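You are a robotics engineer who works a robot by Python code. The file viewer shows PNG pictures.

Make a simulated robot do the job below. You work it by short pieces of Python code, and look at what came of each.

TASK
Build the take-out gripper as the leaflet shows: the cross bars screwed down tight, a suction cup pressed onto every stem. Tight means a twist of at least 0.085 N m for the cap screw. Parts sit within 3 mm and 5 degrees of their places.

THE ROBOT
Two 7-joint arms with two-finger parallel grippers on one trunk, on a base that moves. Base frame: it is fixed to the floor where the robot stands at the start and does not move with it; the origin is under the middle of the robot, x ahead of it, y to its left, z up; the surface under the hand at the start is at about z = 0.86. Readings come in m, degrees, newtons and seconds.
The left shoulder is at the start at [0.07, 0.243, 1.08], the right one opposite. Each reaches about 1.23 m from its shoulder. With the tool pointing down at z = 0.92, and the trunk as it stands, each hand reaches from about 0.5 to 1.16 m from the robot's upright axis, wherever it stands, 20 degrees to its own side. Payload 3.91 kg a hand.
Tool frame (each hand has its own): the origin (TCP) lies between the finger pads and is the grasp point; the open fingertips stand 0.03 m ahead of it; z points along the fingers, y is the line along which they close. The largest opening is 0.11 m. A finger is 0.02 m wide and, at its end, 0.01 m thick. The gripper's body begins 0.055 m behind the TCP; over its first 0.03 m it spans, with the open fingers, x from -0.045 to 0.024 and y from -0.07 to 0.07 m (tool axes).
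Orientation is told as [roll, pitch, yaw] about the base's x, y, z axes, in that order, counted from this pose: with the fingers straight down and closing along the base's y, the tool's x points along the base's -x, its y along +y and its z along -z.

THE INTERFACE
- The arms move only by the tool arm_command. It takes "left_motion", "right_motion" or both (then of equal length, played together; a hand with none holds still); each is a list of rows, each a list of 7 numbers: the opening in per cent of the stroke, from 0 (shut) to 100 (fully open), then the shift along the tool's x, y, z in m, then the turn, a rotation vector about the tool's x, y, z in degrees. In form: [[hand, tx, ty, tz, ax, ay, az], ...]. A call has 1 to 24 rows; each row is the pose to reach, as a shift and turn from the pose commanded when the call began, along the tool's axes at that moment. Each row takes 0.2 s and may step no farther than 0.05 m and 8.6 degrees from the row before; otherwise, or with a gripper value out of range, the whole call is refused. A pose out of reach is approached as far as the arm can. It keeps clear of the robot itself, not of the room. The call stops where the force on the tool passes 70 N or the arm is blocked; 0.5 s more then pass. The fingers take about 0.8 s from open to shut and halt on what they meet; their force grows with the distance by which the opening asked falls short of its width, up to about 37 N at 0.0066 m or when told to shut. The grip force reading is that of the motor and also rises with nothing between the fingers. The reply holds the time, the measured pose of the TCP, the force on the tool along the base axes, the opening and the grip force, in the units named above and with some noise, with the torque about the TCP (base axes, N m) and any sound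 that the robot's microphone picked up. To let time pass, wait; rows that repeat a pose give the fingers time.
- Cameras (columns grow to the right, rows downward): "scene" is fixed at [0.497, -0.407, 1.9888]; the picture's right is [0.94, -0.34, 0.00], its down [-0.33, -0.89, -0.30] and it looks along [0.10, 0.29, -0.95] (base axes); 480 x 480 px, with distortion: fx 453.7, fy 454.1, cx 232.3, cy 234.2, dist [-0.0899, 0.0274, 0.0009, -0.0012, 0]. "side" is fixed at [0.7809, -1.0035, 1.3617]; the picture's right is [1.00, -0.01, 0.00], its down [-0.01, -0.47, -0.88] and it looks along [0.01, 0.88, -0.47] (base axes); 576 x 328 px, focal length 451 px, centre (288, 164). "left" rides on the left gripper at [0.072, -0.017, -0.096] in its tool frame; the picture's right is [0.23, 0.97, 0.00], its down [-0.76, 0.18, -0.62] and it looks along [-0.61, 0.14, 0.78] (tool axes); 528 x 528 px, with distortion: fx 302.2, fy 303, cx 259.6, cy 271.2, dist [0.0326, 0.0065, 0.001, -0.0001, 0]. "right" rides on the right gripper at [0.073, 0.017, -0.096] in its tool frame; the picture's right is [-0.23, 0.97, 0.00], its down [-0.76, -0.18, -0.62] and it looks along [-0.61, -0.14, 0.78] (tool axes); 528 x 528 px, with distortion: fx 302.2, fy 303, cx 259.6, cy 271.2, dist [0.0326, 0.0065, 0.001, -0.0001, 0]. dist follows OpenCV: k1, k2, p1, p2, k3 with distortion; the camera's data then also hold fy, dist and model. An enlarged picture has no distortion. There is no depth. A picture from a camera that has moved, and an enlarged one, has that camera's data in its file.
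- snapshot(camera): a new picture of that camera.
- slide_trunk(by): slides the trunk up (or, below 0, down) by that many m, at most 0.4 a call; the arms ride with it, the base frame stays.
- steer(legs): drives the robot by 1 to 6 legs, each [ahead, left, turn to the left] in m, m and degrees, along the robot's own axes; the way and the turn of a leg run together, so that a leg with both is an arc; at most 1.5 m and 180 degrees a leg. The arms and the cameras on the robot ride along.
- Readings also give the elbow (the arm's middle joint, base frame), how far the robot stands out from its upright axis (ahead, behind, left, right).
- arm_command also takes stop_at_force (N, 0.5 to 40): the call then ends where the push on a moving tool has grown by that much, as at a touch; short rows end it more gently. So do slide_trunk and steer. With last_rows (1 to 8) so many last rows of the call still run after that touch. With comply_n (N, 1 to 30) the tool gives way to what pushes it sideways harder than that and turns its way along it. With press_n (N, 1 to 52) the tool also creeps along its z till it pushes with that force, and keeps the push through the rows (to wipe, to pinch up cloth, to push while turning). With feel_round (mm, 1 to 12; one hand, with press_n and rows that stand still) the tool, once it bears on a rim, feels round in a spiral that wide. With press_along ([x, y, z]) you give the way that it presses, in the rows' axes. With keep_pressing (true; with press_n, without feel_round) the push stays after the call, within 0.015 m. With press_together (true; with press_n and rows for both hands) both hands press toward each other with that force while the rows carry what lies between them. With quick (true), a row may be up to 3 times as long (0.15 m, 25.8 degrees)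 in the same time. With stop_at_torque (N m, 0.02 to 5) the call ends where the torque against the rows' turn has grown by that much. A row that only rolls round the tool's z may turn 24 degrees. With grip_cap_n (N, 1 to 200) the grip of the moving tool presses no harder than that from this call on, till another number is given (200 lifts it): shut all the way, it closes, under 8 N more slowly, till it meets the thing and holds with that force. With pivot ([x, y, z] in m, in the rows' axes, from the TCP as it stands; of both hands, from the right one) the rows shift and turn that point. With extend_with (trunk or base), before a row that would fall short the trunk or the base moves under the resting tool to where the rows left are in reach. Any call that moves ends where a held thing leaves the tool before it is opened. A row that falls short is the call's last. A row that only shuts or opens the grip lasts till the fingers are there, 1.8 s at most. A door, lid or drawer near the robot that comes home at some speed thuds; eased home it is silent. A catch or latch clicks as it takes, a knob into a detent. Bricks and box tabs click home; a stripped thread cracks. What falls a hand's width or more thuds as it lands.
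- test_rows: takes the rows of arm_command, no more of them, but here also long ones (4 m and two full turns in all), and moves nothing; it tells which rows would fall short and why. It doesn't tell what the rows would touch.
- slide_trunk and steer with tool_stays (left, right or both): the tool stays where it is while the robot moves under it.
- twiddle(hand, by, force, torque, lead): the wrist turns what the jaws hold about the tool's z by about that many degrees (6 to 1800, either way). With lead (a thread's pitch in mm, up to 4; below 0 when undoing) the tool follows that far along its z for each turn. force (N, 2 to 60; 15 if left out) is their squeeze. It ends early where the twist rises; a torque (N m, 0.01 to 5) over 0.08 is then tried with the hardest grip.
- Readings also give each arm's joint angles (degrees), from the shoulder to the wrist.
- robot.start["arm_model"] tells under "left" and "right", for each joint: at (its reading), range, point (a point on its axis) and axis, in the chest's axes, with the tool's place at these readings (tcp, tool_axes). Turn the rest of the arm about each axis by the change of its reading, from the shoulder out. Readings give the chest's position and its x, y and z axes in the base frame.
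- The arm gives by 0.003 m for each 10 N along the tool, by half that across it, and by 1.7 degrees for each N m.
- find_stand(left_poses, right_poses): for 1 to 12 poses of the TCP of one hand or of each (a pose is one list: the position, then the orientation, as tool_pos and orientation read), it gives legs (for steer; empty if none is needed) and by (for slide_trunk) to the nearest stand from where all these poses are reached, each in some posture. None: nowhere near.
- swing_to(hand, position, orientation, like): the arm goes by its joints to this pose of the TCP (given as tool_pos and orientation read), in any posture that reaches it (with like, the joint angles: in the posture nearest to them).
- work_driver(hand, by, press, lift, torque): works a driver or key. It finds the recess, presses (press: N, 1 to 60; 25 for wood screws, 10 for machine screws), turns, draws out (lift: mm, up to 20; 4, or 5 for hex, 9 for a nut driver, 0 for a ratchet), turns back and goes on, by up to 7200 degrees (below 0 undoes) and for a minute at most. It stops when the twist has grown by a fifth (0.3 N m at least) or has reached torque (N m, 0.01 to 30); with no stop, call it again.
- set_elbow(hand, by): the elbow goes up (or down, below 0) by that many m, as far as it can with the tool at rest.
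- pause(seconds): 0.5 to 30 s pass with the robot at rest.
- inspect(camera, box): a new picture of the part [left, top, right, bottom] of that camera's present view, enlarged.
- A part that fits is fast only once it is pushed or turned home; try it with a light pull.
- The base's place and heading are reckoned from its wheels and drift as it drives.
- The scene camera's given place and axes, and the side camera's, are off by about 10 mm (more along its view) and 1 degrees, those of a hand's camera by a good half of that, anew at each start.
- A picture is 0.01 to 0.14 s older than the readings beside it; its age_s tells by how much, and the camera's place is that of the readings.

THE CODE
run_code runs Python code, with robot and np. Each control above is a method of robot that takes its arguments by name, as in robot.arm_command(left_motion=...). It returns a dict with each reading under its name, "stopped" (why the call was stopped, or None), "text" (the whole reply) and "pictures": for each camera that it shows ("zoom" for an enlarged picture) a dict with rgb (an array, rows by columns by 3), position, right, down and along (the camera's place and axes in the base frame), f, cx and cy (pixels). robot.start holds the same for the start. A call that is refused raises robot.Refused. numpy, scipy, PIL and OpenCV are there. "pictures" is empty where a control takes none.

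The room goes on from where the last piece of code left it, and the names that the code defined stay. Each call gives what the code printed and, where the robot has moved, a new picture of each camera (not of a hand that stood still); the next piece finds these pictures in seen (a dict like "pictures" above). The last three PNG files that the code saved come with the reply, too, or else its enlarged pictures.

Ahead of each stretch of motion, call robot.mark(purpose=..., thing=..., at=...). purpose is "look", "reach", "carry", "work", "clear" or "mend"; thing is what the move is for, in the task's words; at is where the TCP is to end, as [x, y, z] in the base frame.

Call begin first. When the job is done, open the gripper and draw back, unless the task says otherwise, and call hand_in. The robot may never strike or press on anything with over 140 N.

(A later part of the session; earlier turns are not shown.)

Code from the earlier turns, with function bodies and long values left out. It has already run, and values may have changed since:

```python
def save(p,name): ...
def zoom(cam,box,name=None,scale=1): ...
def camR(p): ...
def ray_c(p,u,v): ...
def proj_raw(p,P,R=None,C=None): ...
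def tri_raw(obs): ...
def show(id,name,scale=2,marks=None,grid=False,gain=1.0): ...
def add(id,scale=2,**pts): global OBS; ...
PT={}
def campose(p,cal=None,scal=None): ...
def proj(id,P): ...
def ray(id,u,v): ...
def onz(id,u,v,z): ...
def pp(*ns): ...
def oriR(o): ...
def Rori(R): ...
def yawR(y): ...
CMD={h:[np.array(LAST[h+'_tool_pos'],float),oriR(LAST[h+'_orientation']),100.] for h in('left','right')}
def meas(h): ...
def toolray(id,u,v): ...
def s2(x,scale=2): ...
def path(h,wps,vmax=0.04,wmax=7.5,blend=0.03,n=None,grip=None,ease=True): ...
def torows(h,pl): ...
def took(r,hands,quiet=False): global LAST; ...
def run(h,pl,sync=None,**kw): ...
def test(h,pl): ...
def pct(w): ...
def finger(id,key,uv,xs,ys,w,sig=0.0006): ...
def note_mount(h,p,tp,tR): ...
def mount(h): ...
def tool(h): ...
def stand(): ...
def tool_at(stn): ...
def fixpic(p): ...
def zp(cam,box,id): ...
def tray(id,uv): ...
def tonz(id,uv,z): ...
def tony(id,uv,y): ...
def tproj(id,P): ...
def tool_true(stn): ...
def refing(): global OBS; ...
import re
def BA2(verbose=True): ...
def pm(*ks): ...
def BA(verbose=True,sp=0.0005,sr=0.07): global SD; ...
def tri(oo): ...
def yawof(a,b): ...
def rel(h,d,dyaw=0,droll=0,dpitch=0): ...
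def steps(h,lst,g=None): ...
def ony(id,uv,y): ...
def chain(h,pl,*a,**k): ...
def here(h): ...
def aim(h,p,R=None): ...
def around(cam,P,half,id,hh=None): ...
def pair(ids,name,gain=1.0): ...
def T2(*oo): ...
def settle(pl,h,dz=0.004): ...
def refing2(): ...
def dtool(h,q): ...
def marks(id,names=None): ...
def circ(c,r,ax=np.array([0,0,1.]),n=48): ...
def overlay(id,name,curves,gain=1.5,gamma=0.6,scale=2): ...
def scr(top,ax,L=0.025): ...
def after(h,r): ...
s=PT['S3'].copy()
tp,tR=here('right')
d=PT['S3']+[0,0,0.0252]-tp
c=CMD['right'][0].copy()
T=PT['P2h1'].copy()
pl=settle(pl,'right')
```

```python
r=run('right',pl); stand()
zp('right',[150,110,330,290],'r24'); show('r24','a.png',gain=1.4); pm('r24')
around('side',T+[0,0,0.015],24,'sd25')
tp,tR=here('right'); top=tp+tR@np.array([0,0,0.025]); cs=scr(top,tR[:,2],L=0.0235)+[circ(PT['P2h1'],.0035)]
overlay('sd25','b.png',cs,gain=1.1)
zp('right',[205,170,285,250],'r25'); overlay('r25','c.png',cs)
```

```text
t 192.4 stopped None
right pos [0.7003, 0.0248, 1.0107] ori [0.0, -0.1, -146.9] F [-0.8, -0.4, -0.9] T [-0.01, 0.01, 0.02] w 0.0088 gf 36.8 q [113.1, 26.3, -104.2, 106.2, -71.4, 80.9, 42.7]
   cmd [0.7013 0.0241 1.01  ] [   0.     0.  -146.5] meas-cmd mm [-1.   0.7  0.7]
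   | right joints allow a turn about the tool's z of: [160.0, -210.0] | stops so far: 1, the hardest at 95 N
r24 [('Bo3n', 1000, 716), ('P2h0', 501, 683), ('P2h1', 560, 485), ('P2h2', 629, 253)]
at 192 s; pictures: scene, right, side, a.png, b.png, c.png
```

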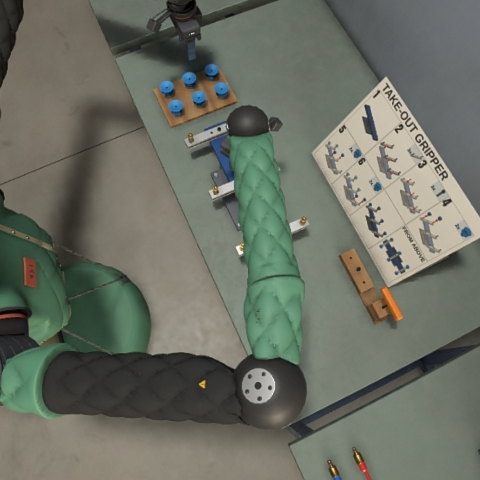

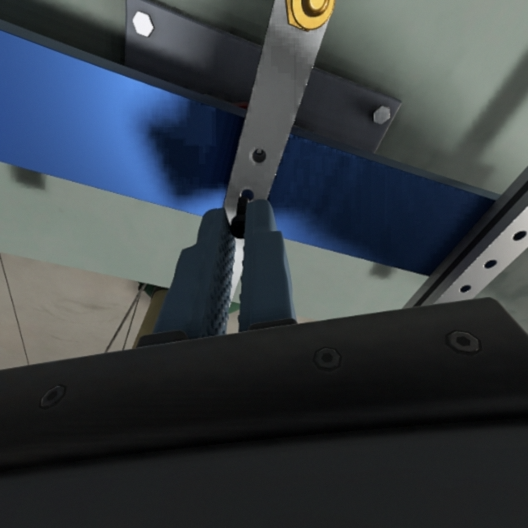

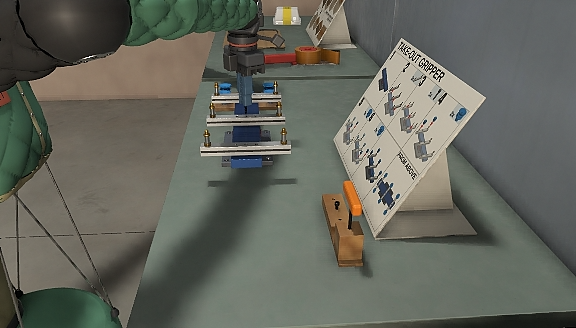

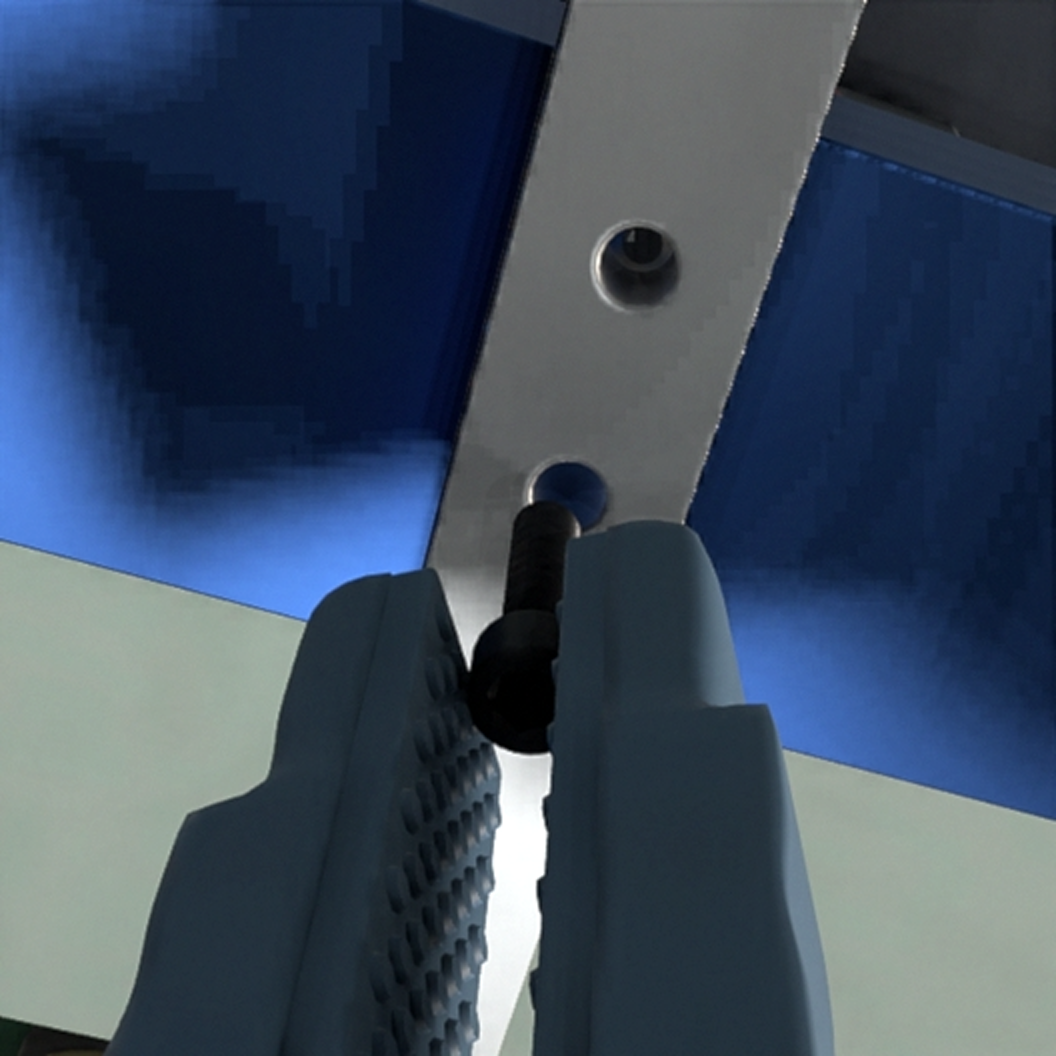

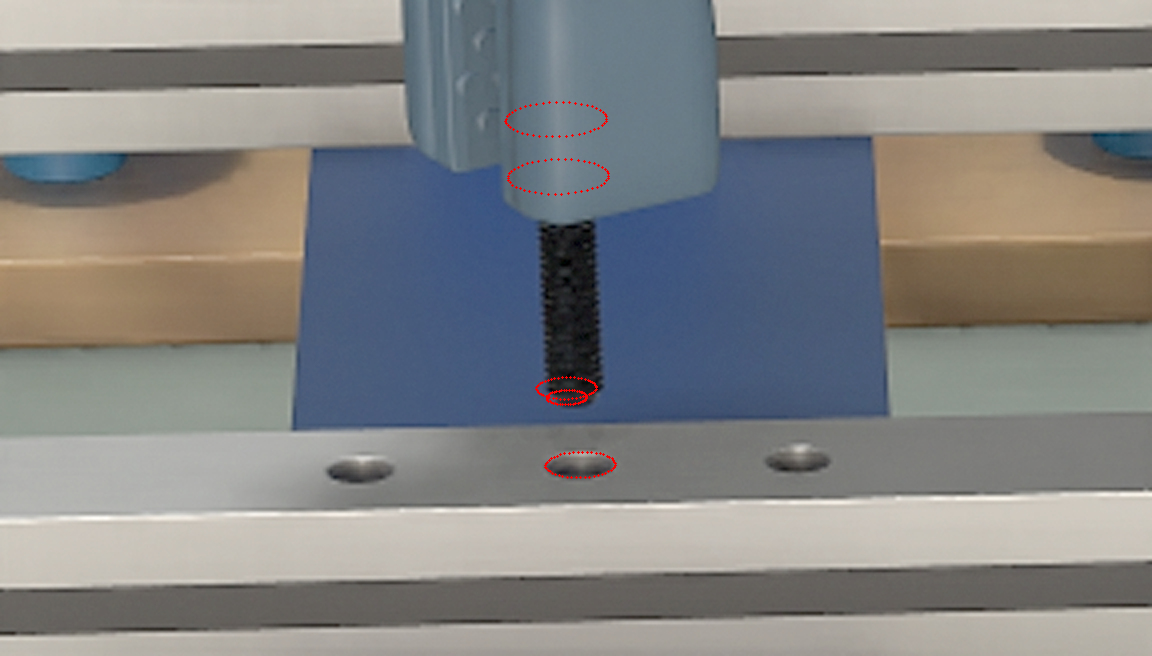

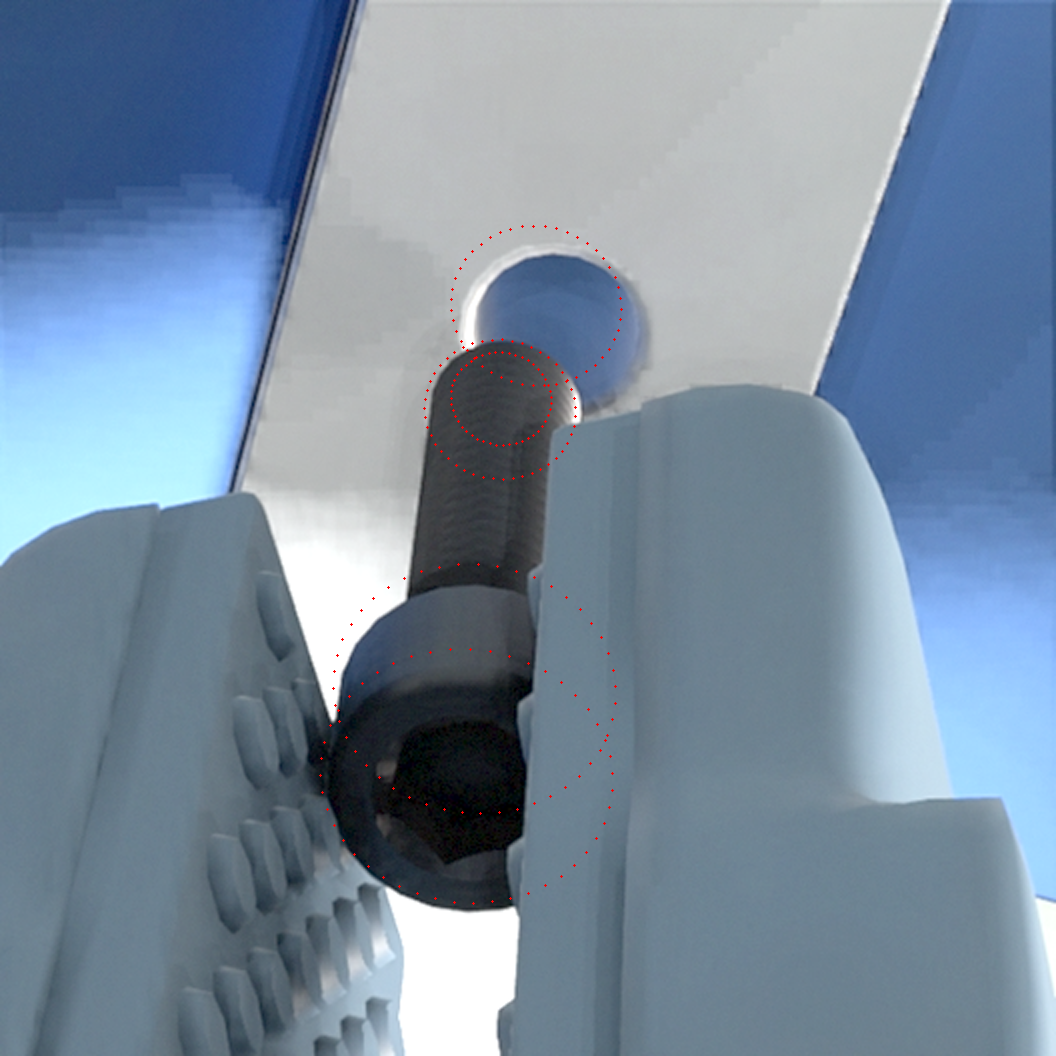

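```python
add('r24',P2h2=(637,265),P2h1=(567.5,496),D2f=(642,243))
add('sd25',P2h1=(580,466),P2h0=(360,468),P2h2=(798,458))
BA(); tp,tR=here('right'); print(tp,Rori(tR),tp-CMD['right'][0])
tip=T2(('r25',(504,412)),('sd25',(574,390))); print('tip',tip,tR.T@(tip-tp),'hole-tip',PT['P2h1']-tip,'thread-tip',PT['H2']-tip,'hole in tool',tR.T@(PT['P2h1']-tp))
print([2*proj(k,tip)+.5 for k in('r25','sd25')])
```

```text
cost 84.9 nres 860 npar 463
scene [ 3.2  1.3 -6.7] [0.05 0.35 0.7 ] sd [1.2 1.2 0.6] [0.06 0.06 0.04]
side [1.7 2.6 7.7] [ 0.25  0.4  -0.21] sd [0.7 0.5 0.6] [0.02 0.04 0.04]
left [-1.6  4.1  0.3] [ 0.24  0.99 -0.2 ] sd [0.3 0.3 0.3] [0.08 0.08 0.06]
right [6.8 2.  4.1] [-0.07  0.66 -0.49] sd [0.3 0.2 0.3] [0.09 0.09 0.06]
big []
{'beam': 0.9287, 'dow': 0.9426, 'bolt': 0.8746, 'bar': 0.8789, 'stem': 0.9138, 'cup': 0.9015, 'scr': 0.8955, 'W': 0.8805, 'pbar': 0.9487, 'pstem': 0.9834}
[0.7006 0.0257 1.0097] [   0.0104   -0.0766 -146.898 ] [-0.0007  0.0016 -0.0003]
tip [0.7006 0.0255 0.9561] [-0.      0.0002  0.0536] hole-tip [ 0.0005 -0.0016 -0.0074] thread-tip [ 0.0007 -0.0018 -0.0273] hole in tool [-0.0004  0.0018  0.061 ]
[array([505.2898, 408.9147]), array([572.8092, 389.454 ])]
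at 192 s; pictures: none, as the robot has not moved
```

```python
dx,dy=0.0006,-0.0016
pl=steps('right',[[dx,dy,-z/1000] for z in(1.5,4,7,11,15.5,19.5,21.8,22.8,23.5,24.1,24.6,25.1,25.6,26.1,26.6,27.1)])
r=run('right',pl,stop_at_force=3,grip_cap_n=15); stand()
zp('right',[180,120,320,260],'r26'); show('r26','a.png',gain=1.6); pm('r26')
around('side',T+[0,0,0.01],24,'sd26'); show('sd26','b.png',gain=1.3)
```

```text
t 193.7 stopped stopped in row 4 (right hand): the force on the tool changed by as much as was asked; the commanded pose now lies on the row's line, as far along as the tool got
right pos [0.7015, 0.0215, 1.0026] ori [0.0, -0.2, -146.9] F [-0.2, 0.8, 1.1] T [0.04, 0.01, 0.02] w 0.0093 gf 16.2 q [113.2, 26.4, -105.0, 106.3, -71.4, 80.3, 42.5]
   cmd [0.7015 0.0215 1.0026] [   0.     0.  -146.5] meas-cmd mm [0. 0. 0.]
   | right joints allow a turn about the tool's z of: [160.0, -210.0] | stops so far: 1, the hardest at 95 N | stopped in row 4 (right hand): the force on the tool changed by as much as was asked; the commanded pose now lies on the row's line, as far along as the tool got
r26 [('Bo3n', 1042, 879), ('P2h0', 375, 856), ('P2h1', 451, 598), ('P2h2', 539, 294)]
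at 194 s; pictures: scene, right, side, a.png, b.png
```

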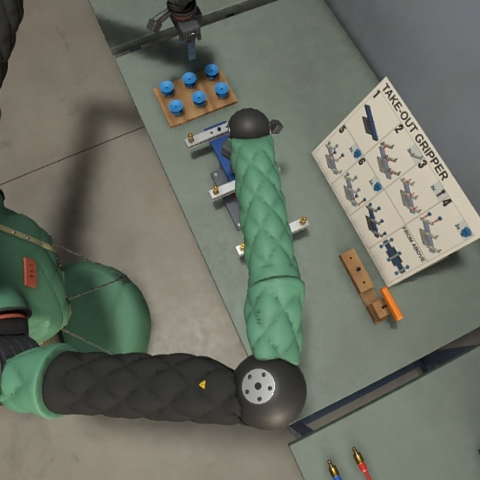

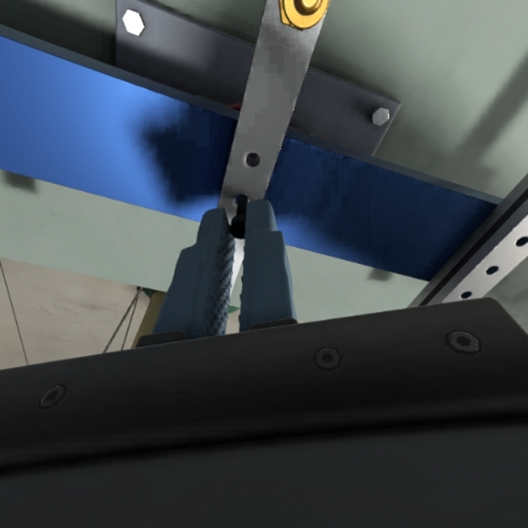

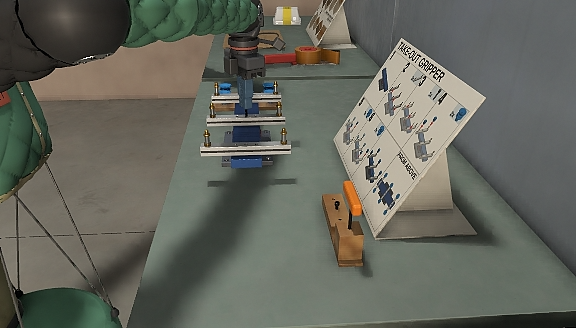

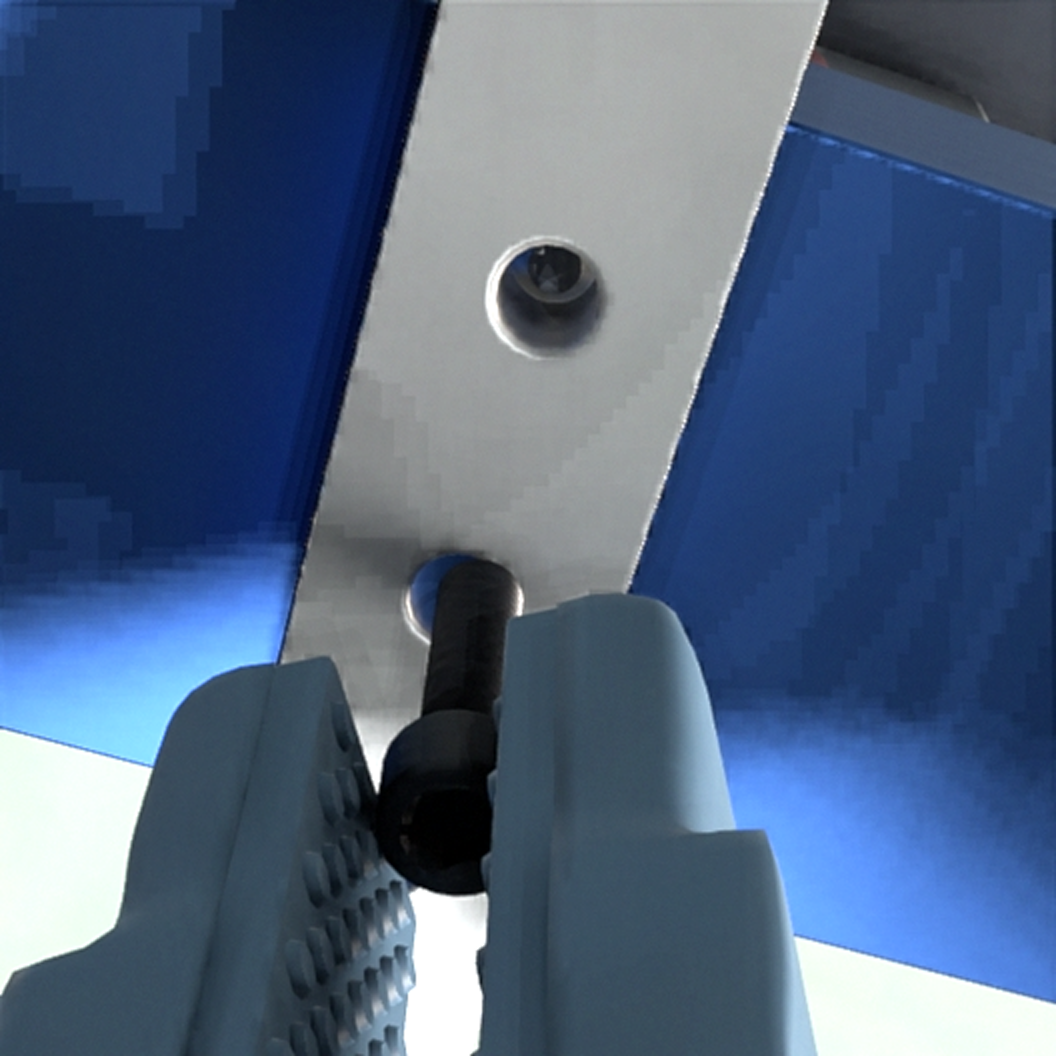

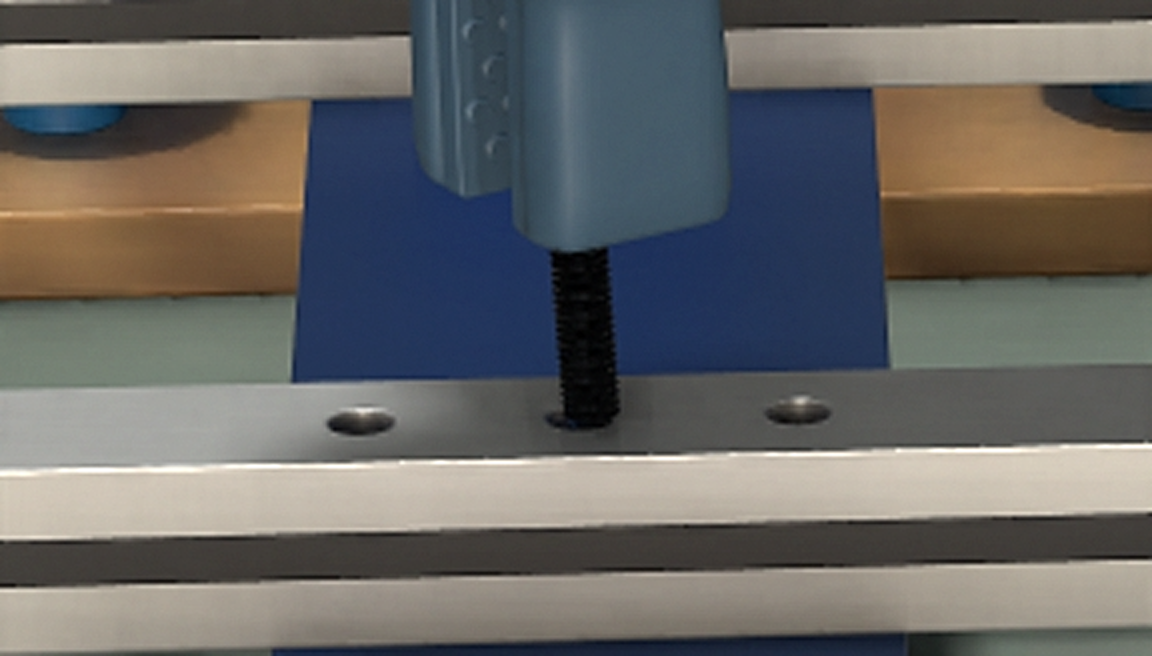

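```python
def run(h,pl,sync=None,**kw):
    p0=CMD[h][0].copy(); R0_=CMD[h][1].copy()
    r=robot.arm_command(**{h+'_motion':torows(h,pl)},**kw)
    CMD[h]=[pl[-1][0].copy(),pl[-1][1].copy(),pl[-1][2]]
    m=np.array(r[h+'_tool_pos'],float)
    if r['stopped'] and "row's line" in r['stopped']:
        k=int(re.search(r'row (\d+)',r['stopped']).group(1))-1
        a=p0 if k==0 else pl[k-1][0]; b=pl[k][0]; u=(b-a)/max(np.linalg.norm(b-a),1e-9)
        CMD[h]=[a+u*np.dot(m-a,u),pl[k][1].copy(),pl[k][2]]
    elif sync or (sync is None and r['stopped']): CMD[h][0]=m
    took(r,[h]); return r
CMD['right'][0][:2]=[0.7019,0.0225]
add('r26',P2h2=(548,298),P2h1=(462,601),D2f=(553,269)); BA(False); tp,tR=here('right'); print(tp,'hole in tool',tR.T@(PT['P2h1']-tp))
dx,dy=-0.0008,0.0011
z0=(tR.T@(PT['P2h1']-tp))[2]-0.0352; print(z0)
zs=[-0.0002,0.001,0.003,0.007,0.011,z0-0.004,z0-0.0028,z0-0.002]+list(z0+np.arange(-0.0014,0.0016,0.0005))
pl=steps('right',[[dx,dy,-z] for z in zs])
r=run('right',pl,stop_at_force=3); stand()
zp('right',[180,120,320,260],'r27'); show('r27','a.png',gain=1.6); pm('r27')
around('side',T+[0,0,0.01],24,'sd27'); show('sd27','b.png',gain=1.3)
```

```text
[0.7017 0.0228 1.0034] hole in tool [ 0.0002 -0.0011  0.0547]
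0.019549984539361118
t 197.2 stopped stopped in row 14 (right hand): the force on the tool changed by as much as was asked; the commanded pose now lies on the row's line, as far along as the tool got
right pos [0.7005, 0.0237, 0.9844] ori [0.2, -0.1, -147.0] F [0.5, -1.6, 0.4] T [-0.07, -0.02, 0.0] w 0.0093 gf 16.5 q [112.1, 26.2, -105.7, 106.7, -72.9, 79.3, 43.1]
   cmd [0.7011 0.0236 0.9844] [   0.     0.  -146.5] meas-cmd mm [-0.6  0.1  0. ]
   | right joints allow a turn about the tool's z of: [150.0, -210.0] | stops so far: 1, the hardest at 95 N | stopped in row 14 (right hand): the force on the tool changed by as much as was asked; the commanded pose now lies on the row's line, as far along as the tool got
r27 [('P2h0', 376, 1010), ('P2h1', 459, 738), ('P2h2', 557, 413)]
at 197 s; pictures: scene, right, side, a.png, b.png
```

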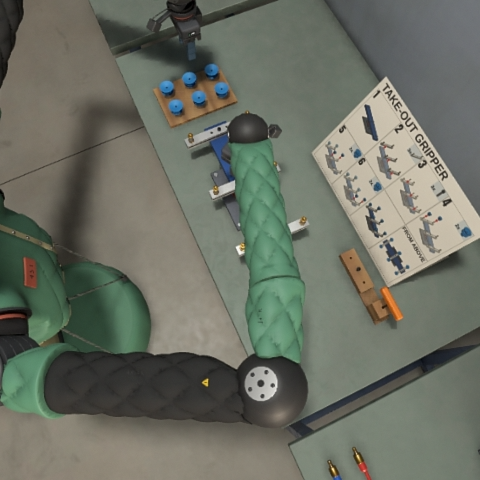

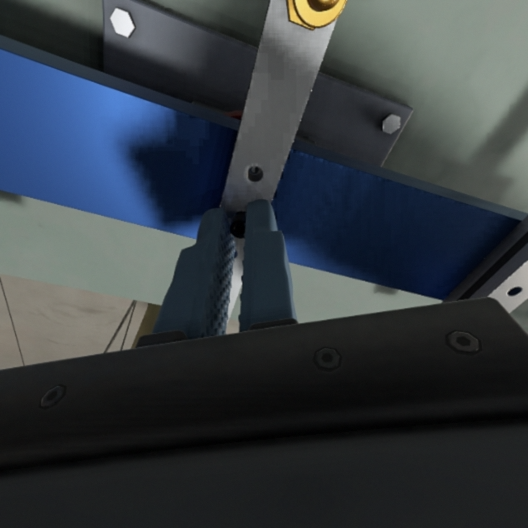

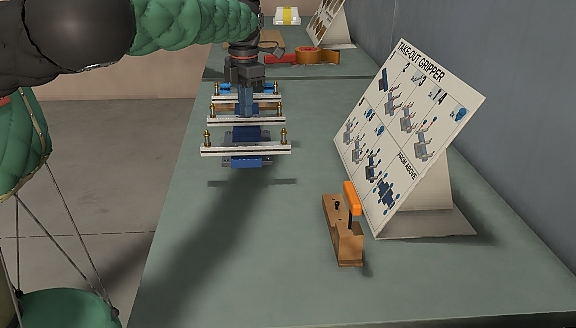

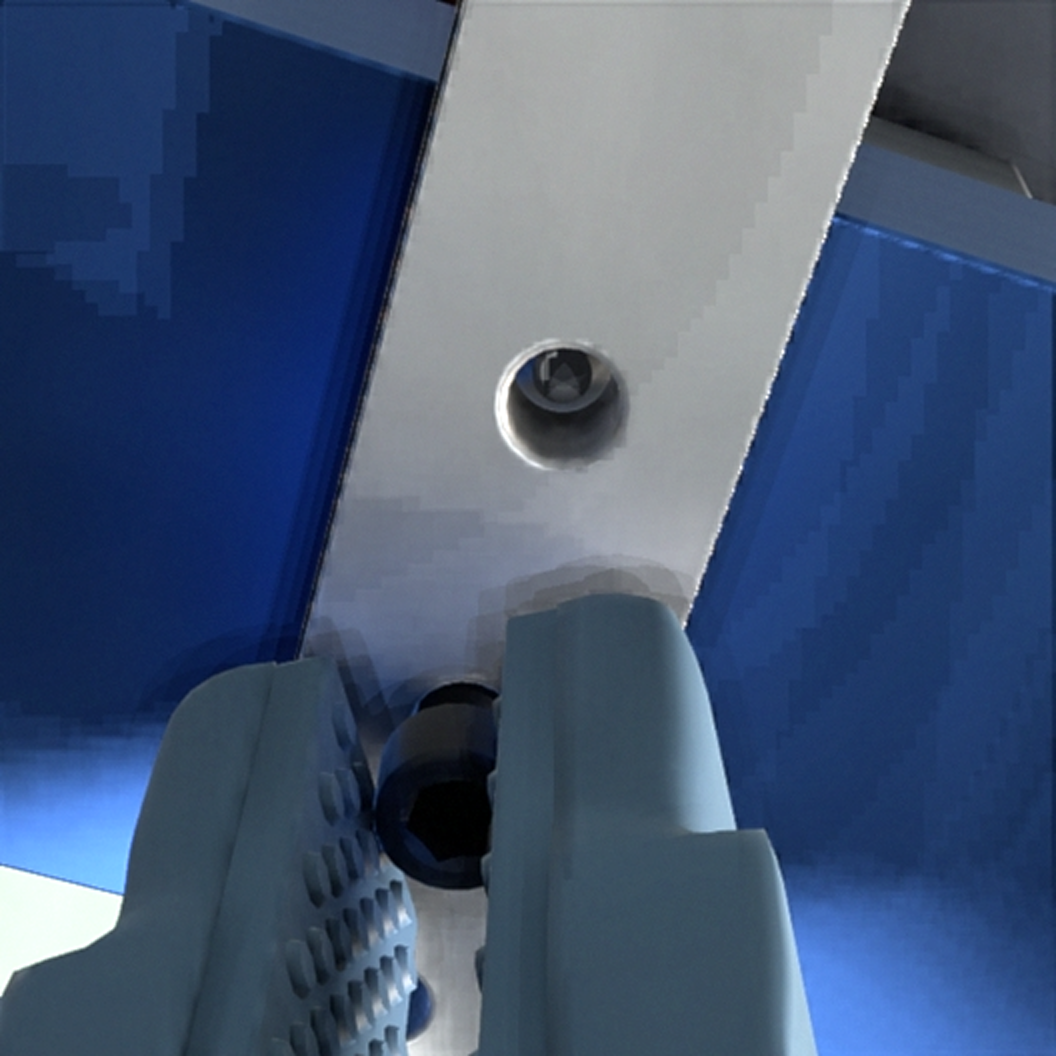

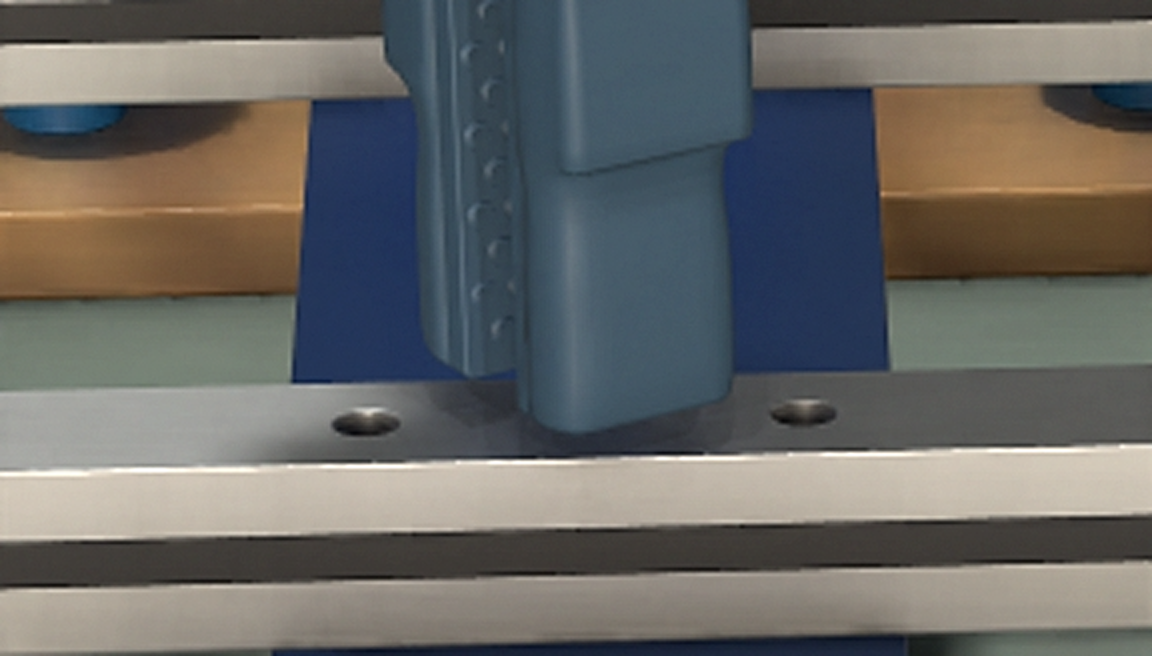

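```python
robot.mark(purpose='work',thing='cap screw in the middle cross bar',at=[float(T[0]),float(T[1]),0.981])
r=robot.twiddle(hand='right',by=1530,force=15,lead=0.9); after('right',r)
zp('right',[180,150,300,270],'r28'); show('r28','a.png',gain=1.6)
around('side',T+[0,0,0.01],24,'sd28'); show('sd28','b.png',gain=1.3)
```

```text
t 261.5 stopped None
right pos [0.7006, 0.0245, 0.9791] ori [-0.4, 0.3, 86.5] F [0.2, 0.7, 0.8] T [0.06, 0.04, 0.02] w 0.0172 gf 0.5 q [89.6, 27.1, -79.1, 107.0, -88.1, 100.2, 173.5]
   cmd [0.7006 0.0245 0.9791] [-0.4  0.3 86.5] meas-cmd mm [0. 0. 0.]
   | stops so far: 1, the hardest at 95 N | fingers rolled: 1210.0 | strokes: 8
at 262 s; pictures: scene, right, side, a.png, b.png
```

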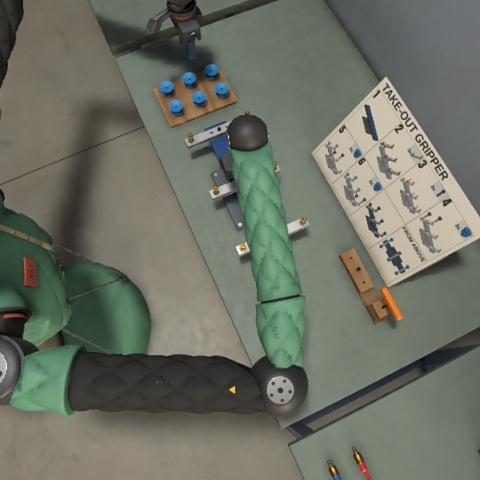

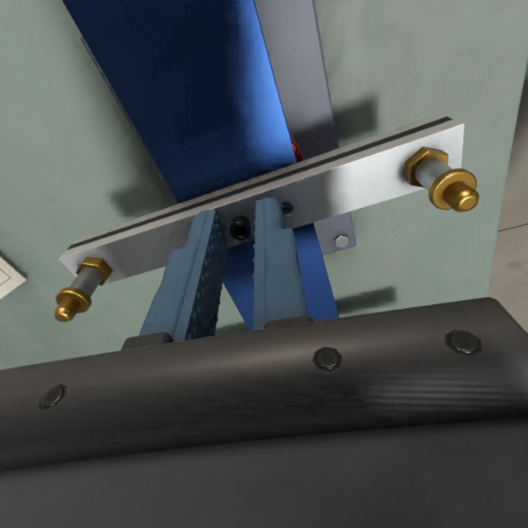

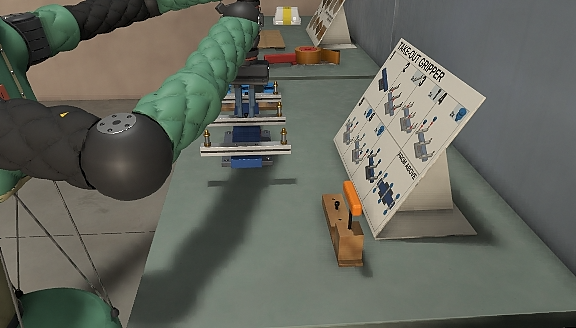

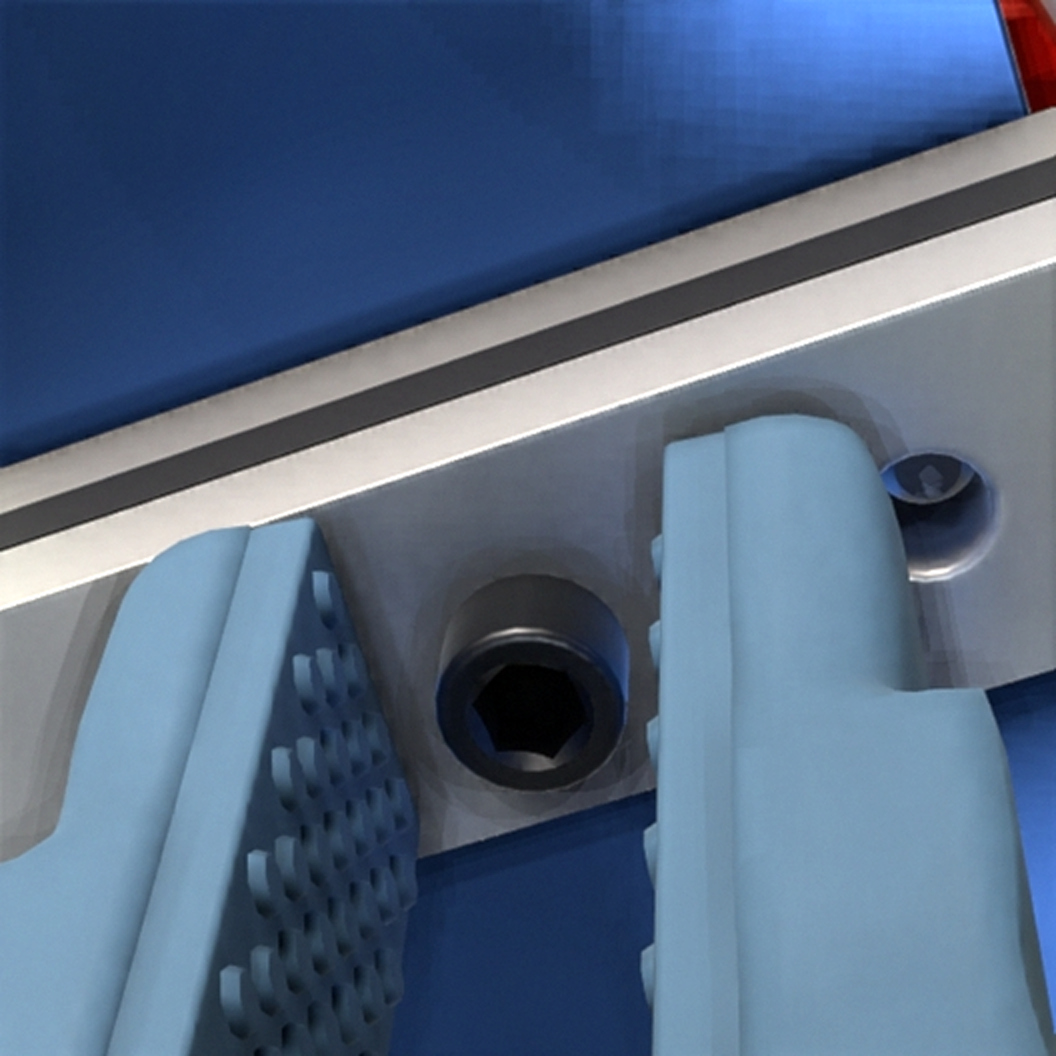

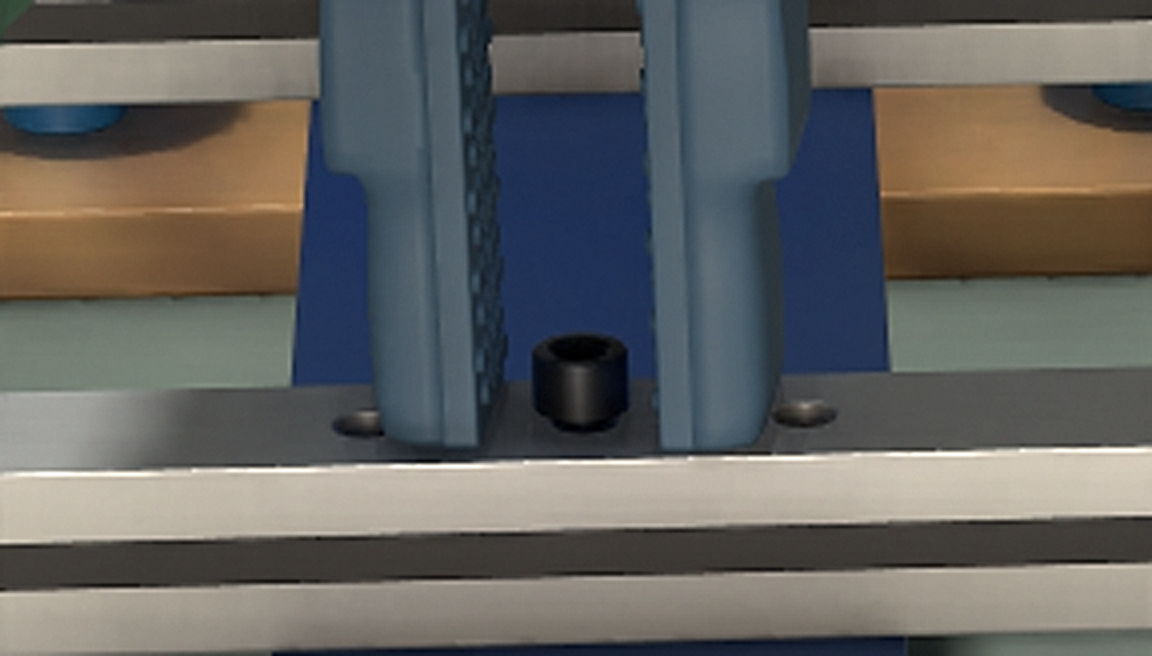

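```python
s=PT['S2'].copy(); c=CMD['right'][0].copy()
robot.mark(purpose='reach',thing='cap screw (last in the holder)',at=[float(s[0]),float(s[1]),float(s[2]+0.0255)])
pl=path('right',[([c[0],c[1],1.035],None,0.03),([s[0],s[1]+0.002,1.03],93.5,0.045),([s[0],s[1],0.943],93.5)],grip=(pct(0.024),0.3,0.8),vmax=0.04)
r=run('right',settle(pl,'right')); stand()
zp('right',[180,110,320,250],'r29'); show('r29','a.png',gain=1.5); pm('r29')
```

```text
t 265.2 stopped None
right pos [0.8913, -0.2801, 0.9393] ori [0.3, -0.1, 94.0] F [0.1, -0.7, -0.9] T [-0.02, -0.03, 0.0] w 0.0239 gf 0.0 q [92.0, 43.5, -87.0, 85.5, -89.1, 94.2, 128.1]
   cmd [ 0.8907 -0.2802  0.939 ] [ 0.   0.  93.5] meas-cmd mm [0.6 0.1 0.3]
   | right joints allow a turn about the tool's z of: [40.0, -300.0] | stops so far: 1, the hardest at 95 N
r29 [('S2', 483, 745), ('S3', 336, 198)]
at 265 s; pictures: scene, right, side, a.png
```

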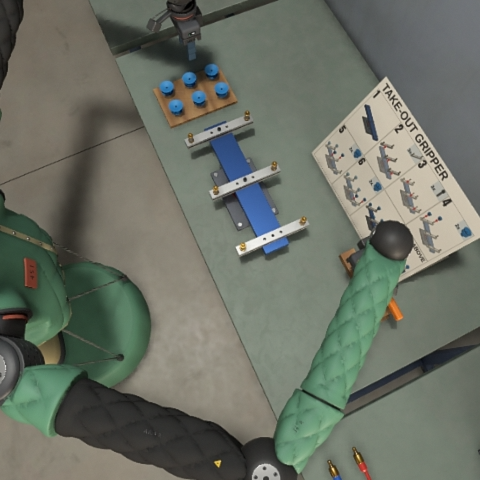

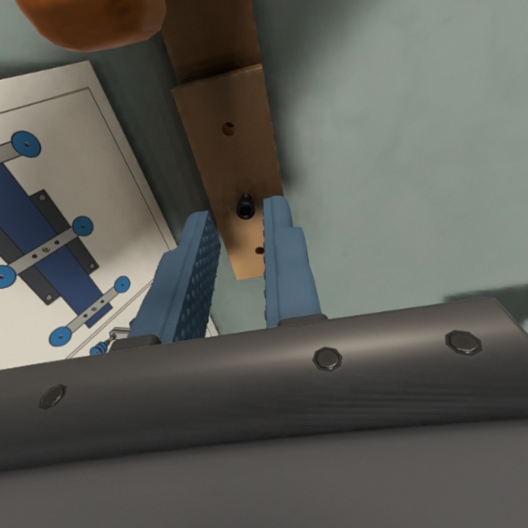

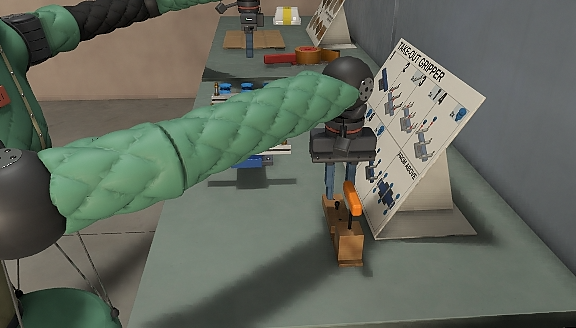

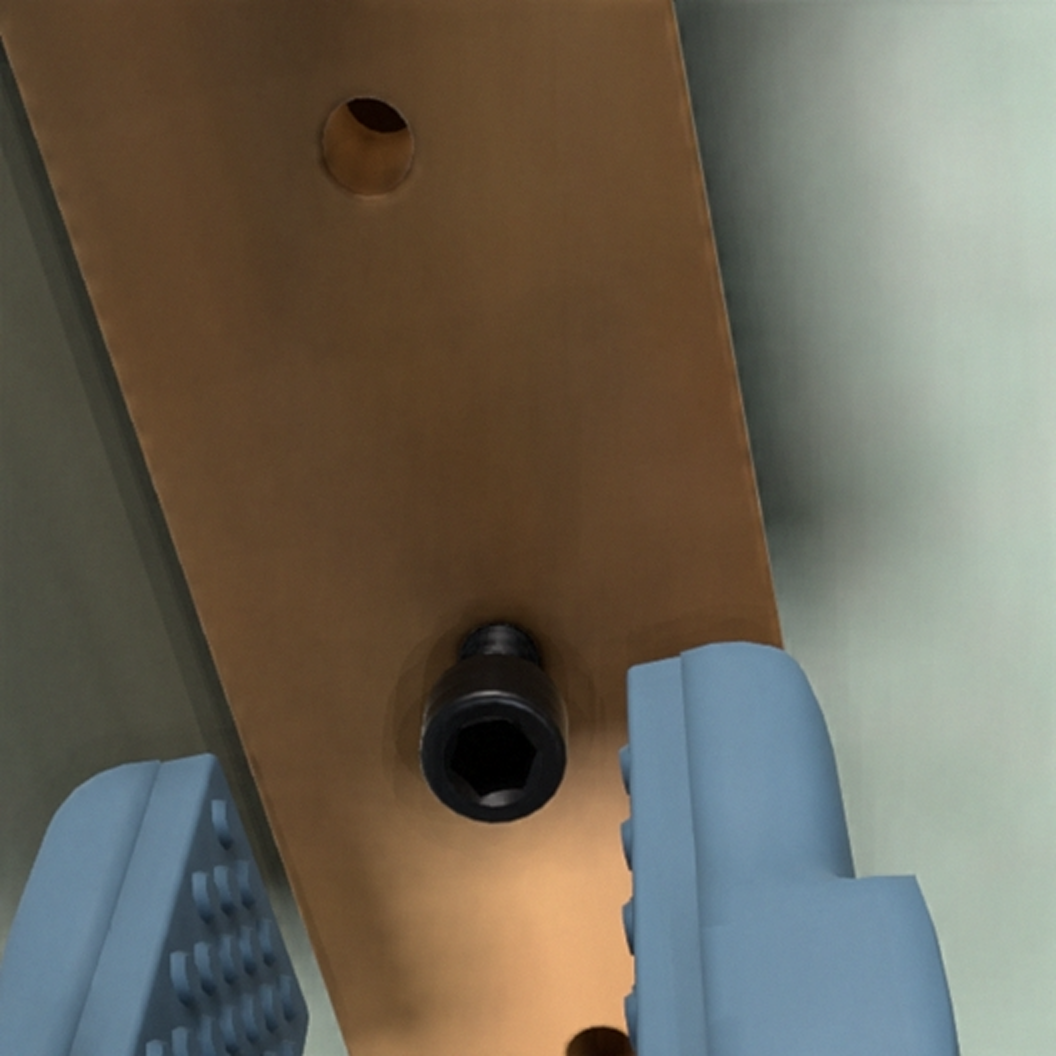

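```python
add('r29',S2=(493,759)); BA(False); tp,tR=here('right'); print(tp,'screw in tool',tR.T@(PT['S2']-tp),tp-CMD['right'][0])
d=PT['S2']+[0,0,0.0252]-(0.6*tp+0.4*CMD['right'][0]); print(d)
pl=steps('right',[[d[0],d[1],-0.004],[d[0],d[1],-0.011],[d[0],d[1],d[2]+0.0015],[d[0],d[1],d[2]+0.0003]],g=pct(0.018))
pl+=[(pl[-1][0],pl[-1][1],0)]
r=run('right',pl,grip_cap_n=20); stand()
zp('right',[190,160,290,260],'r30'); show('r30','a.png',gain=2)
assert 0.0075<r['right_width']<0.0105
c=CMD['right'][0].copy(); T=PT['P3h1'].copy()
robot.mark(purpose='carry',thing='cap screw into the right cross bar',at=[float(T[0]),float(T[1]),0.984])
pl=steps('right',[[0,0,0.005],[0,0,0.016]])
pl=chain('right',pl,[([c[0],c[1]+0.002,1.0],100,0.03),([c[0]-0.04,c[1]+0.02,1.052],125,0.04),([T[0],T[1],1.052],178,0.025),([T[0],T[1],1.013],183.5)],vmax=0.04,wmax=7.8)
pl=settle(pl,'right'); print(np.round([np.r_[p,Rori(R)[2]] for p,R,g in pl],3))
r=run('right',pl); stand()
around('side',T+[0,0,0.015],24,'sd29')
tp,tR=here('right'); top=tp+tR@np.array([0,0,0.025]); cs=scr(top,tR[:,2],L=0.0235)+[circ(PT['P3h1'],.0035)]
overlay('sd29','b.png',cs,gain=1.1)
zp('right',[185,130,305,250],'r31'); overlay('r31','c.png',cs,gain=1.2,gamma=.7)
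```

```text
[ 0.8922 -0.281   0.9391] screw in tool [-0.0009  0.0014  0.0435] [ 0.0015 -0.0007  0.0001]
[-0.001   0.0006 -0.0182]
t 267.0 stopped None
right pos [0.8903, -0.2792, 0.9204] ori [-0.1, -0.2, 93.5] F [-0.2, -0.5, 1.2] T [0.01, -0.01, 0.01] w 0.0091 gf 22.7 q [90.8, 43.7, -87.2, 85.9, -89.8, 92.9, 128.7]
   cmd [ 0.8897 -0.2797  0.9211] [ 0.   0.  93.5] meas-cmd mm [ 0.6  0.5 -0.7]
   | right joints allow a turn about the tool's z of: [40.0, -300.0] | stops so far: 1, the hardest at 95 N
[[   0.89    -0.28     0.926   93.5  ]
 [   0.89    -0.28     0.937   93.5  ]
 [   0.89    -0.279    0.952   95.03 ]
 [   0.889   -0.278    0.981   98.42 ]
 [   0.88    -0.274    1.01   105.535]
 [   0.869   -0.268    1.027  112.764]
 [   0.857   -0.262    1.039  119.993]
 [   0.842   -0.251    1.048  127.222]
 [   0.825   -0.237    1.052  134.451]
 [   0.806   -0.221    1.052  141.68 ]
 [   0.787   -0.204    1.052  148.909]
 [   0.768   -0.187    1.052  156.137]
 [   0.749   -0.17     1.052  163.366]
 [   0.73    -0.154    1.052  170.595]
 [   0.714   -0.139    1.045  177.824]
 [   0.711   -0.136    1.024 -178.068]
 [   0.711   -0.136    1.013 -176.5  ]
 [   0.711   -0.136    1.01  -176.5  ]
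 [   0.711   -0.136    1.009 -176.5  ]]
t 271.2 stopped None
right pos [0.7111, -0.1369, 1.0111] ori [0.1, 0.1, -176.3] F [0.5, -0.1, 1.0] T [0.01, 0.0, 0.03] w 0.0091 gf 22.5 q [93.6, 43.0, -81.2, 111.2, -83.9, 99.3, 65.1]
   cmd [ 0.7109 -0.1363  1.009 ] [   0.     0.  -176.5] meas-cmd mm [ 0.2 -0.6  2.1]
   | right joints allow a turn about the tool's z of: [110.0, -230.0] | stops so far: 1, the hardest at 95 N
at 271 s; pictures: scene, right, side, a.png, b.png, c.png
```

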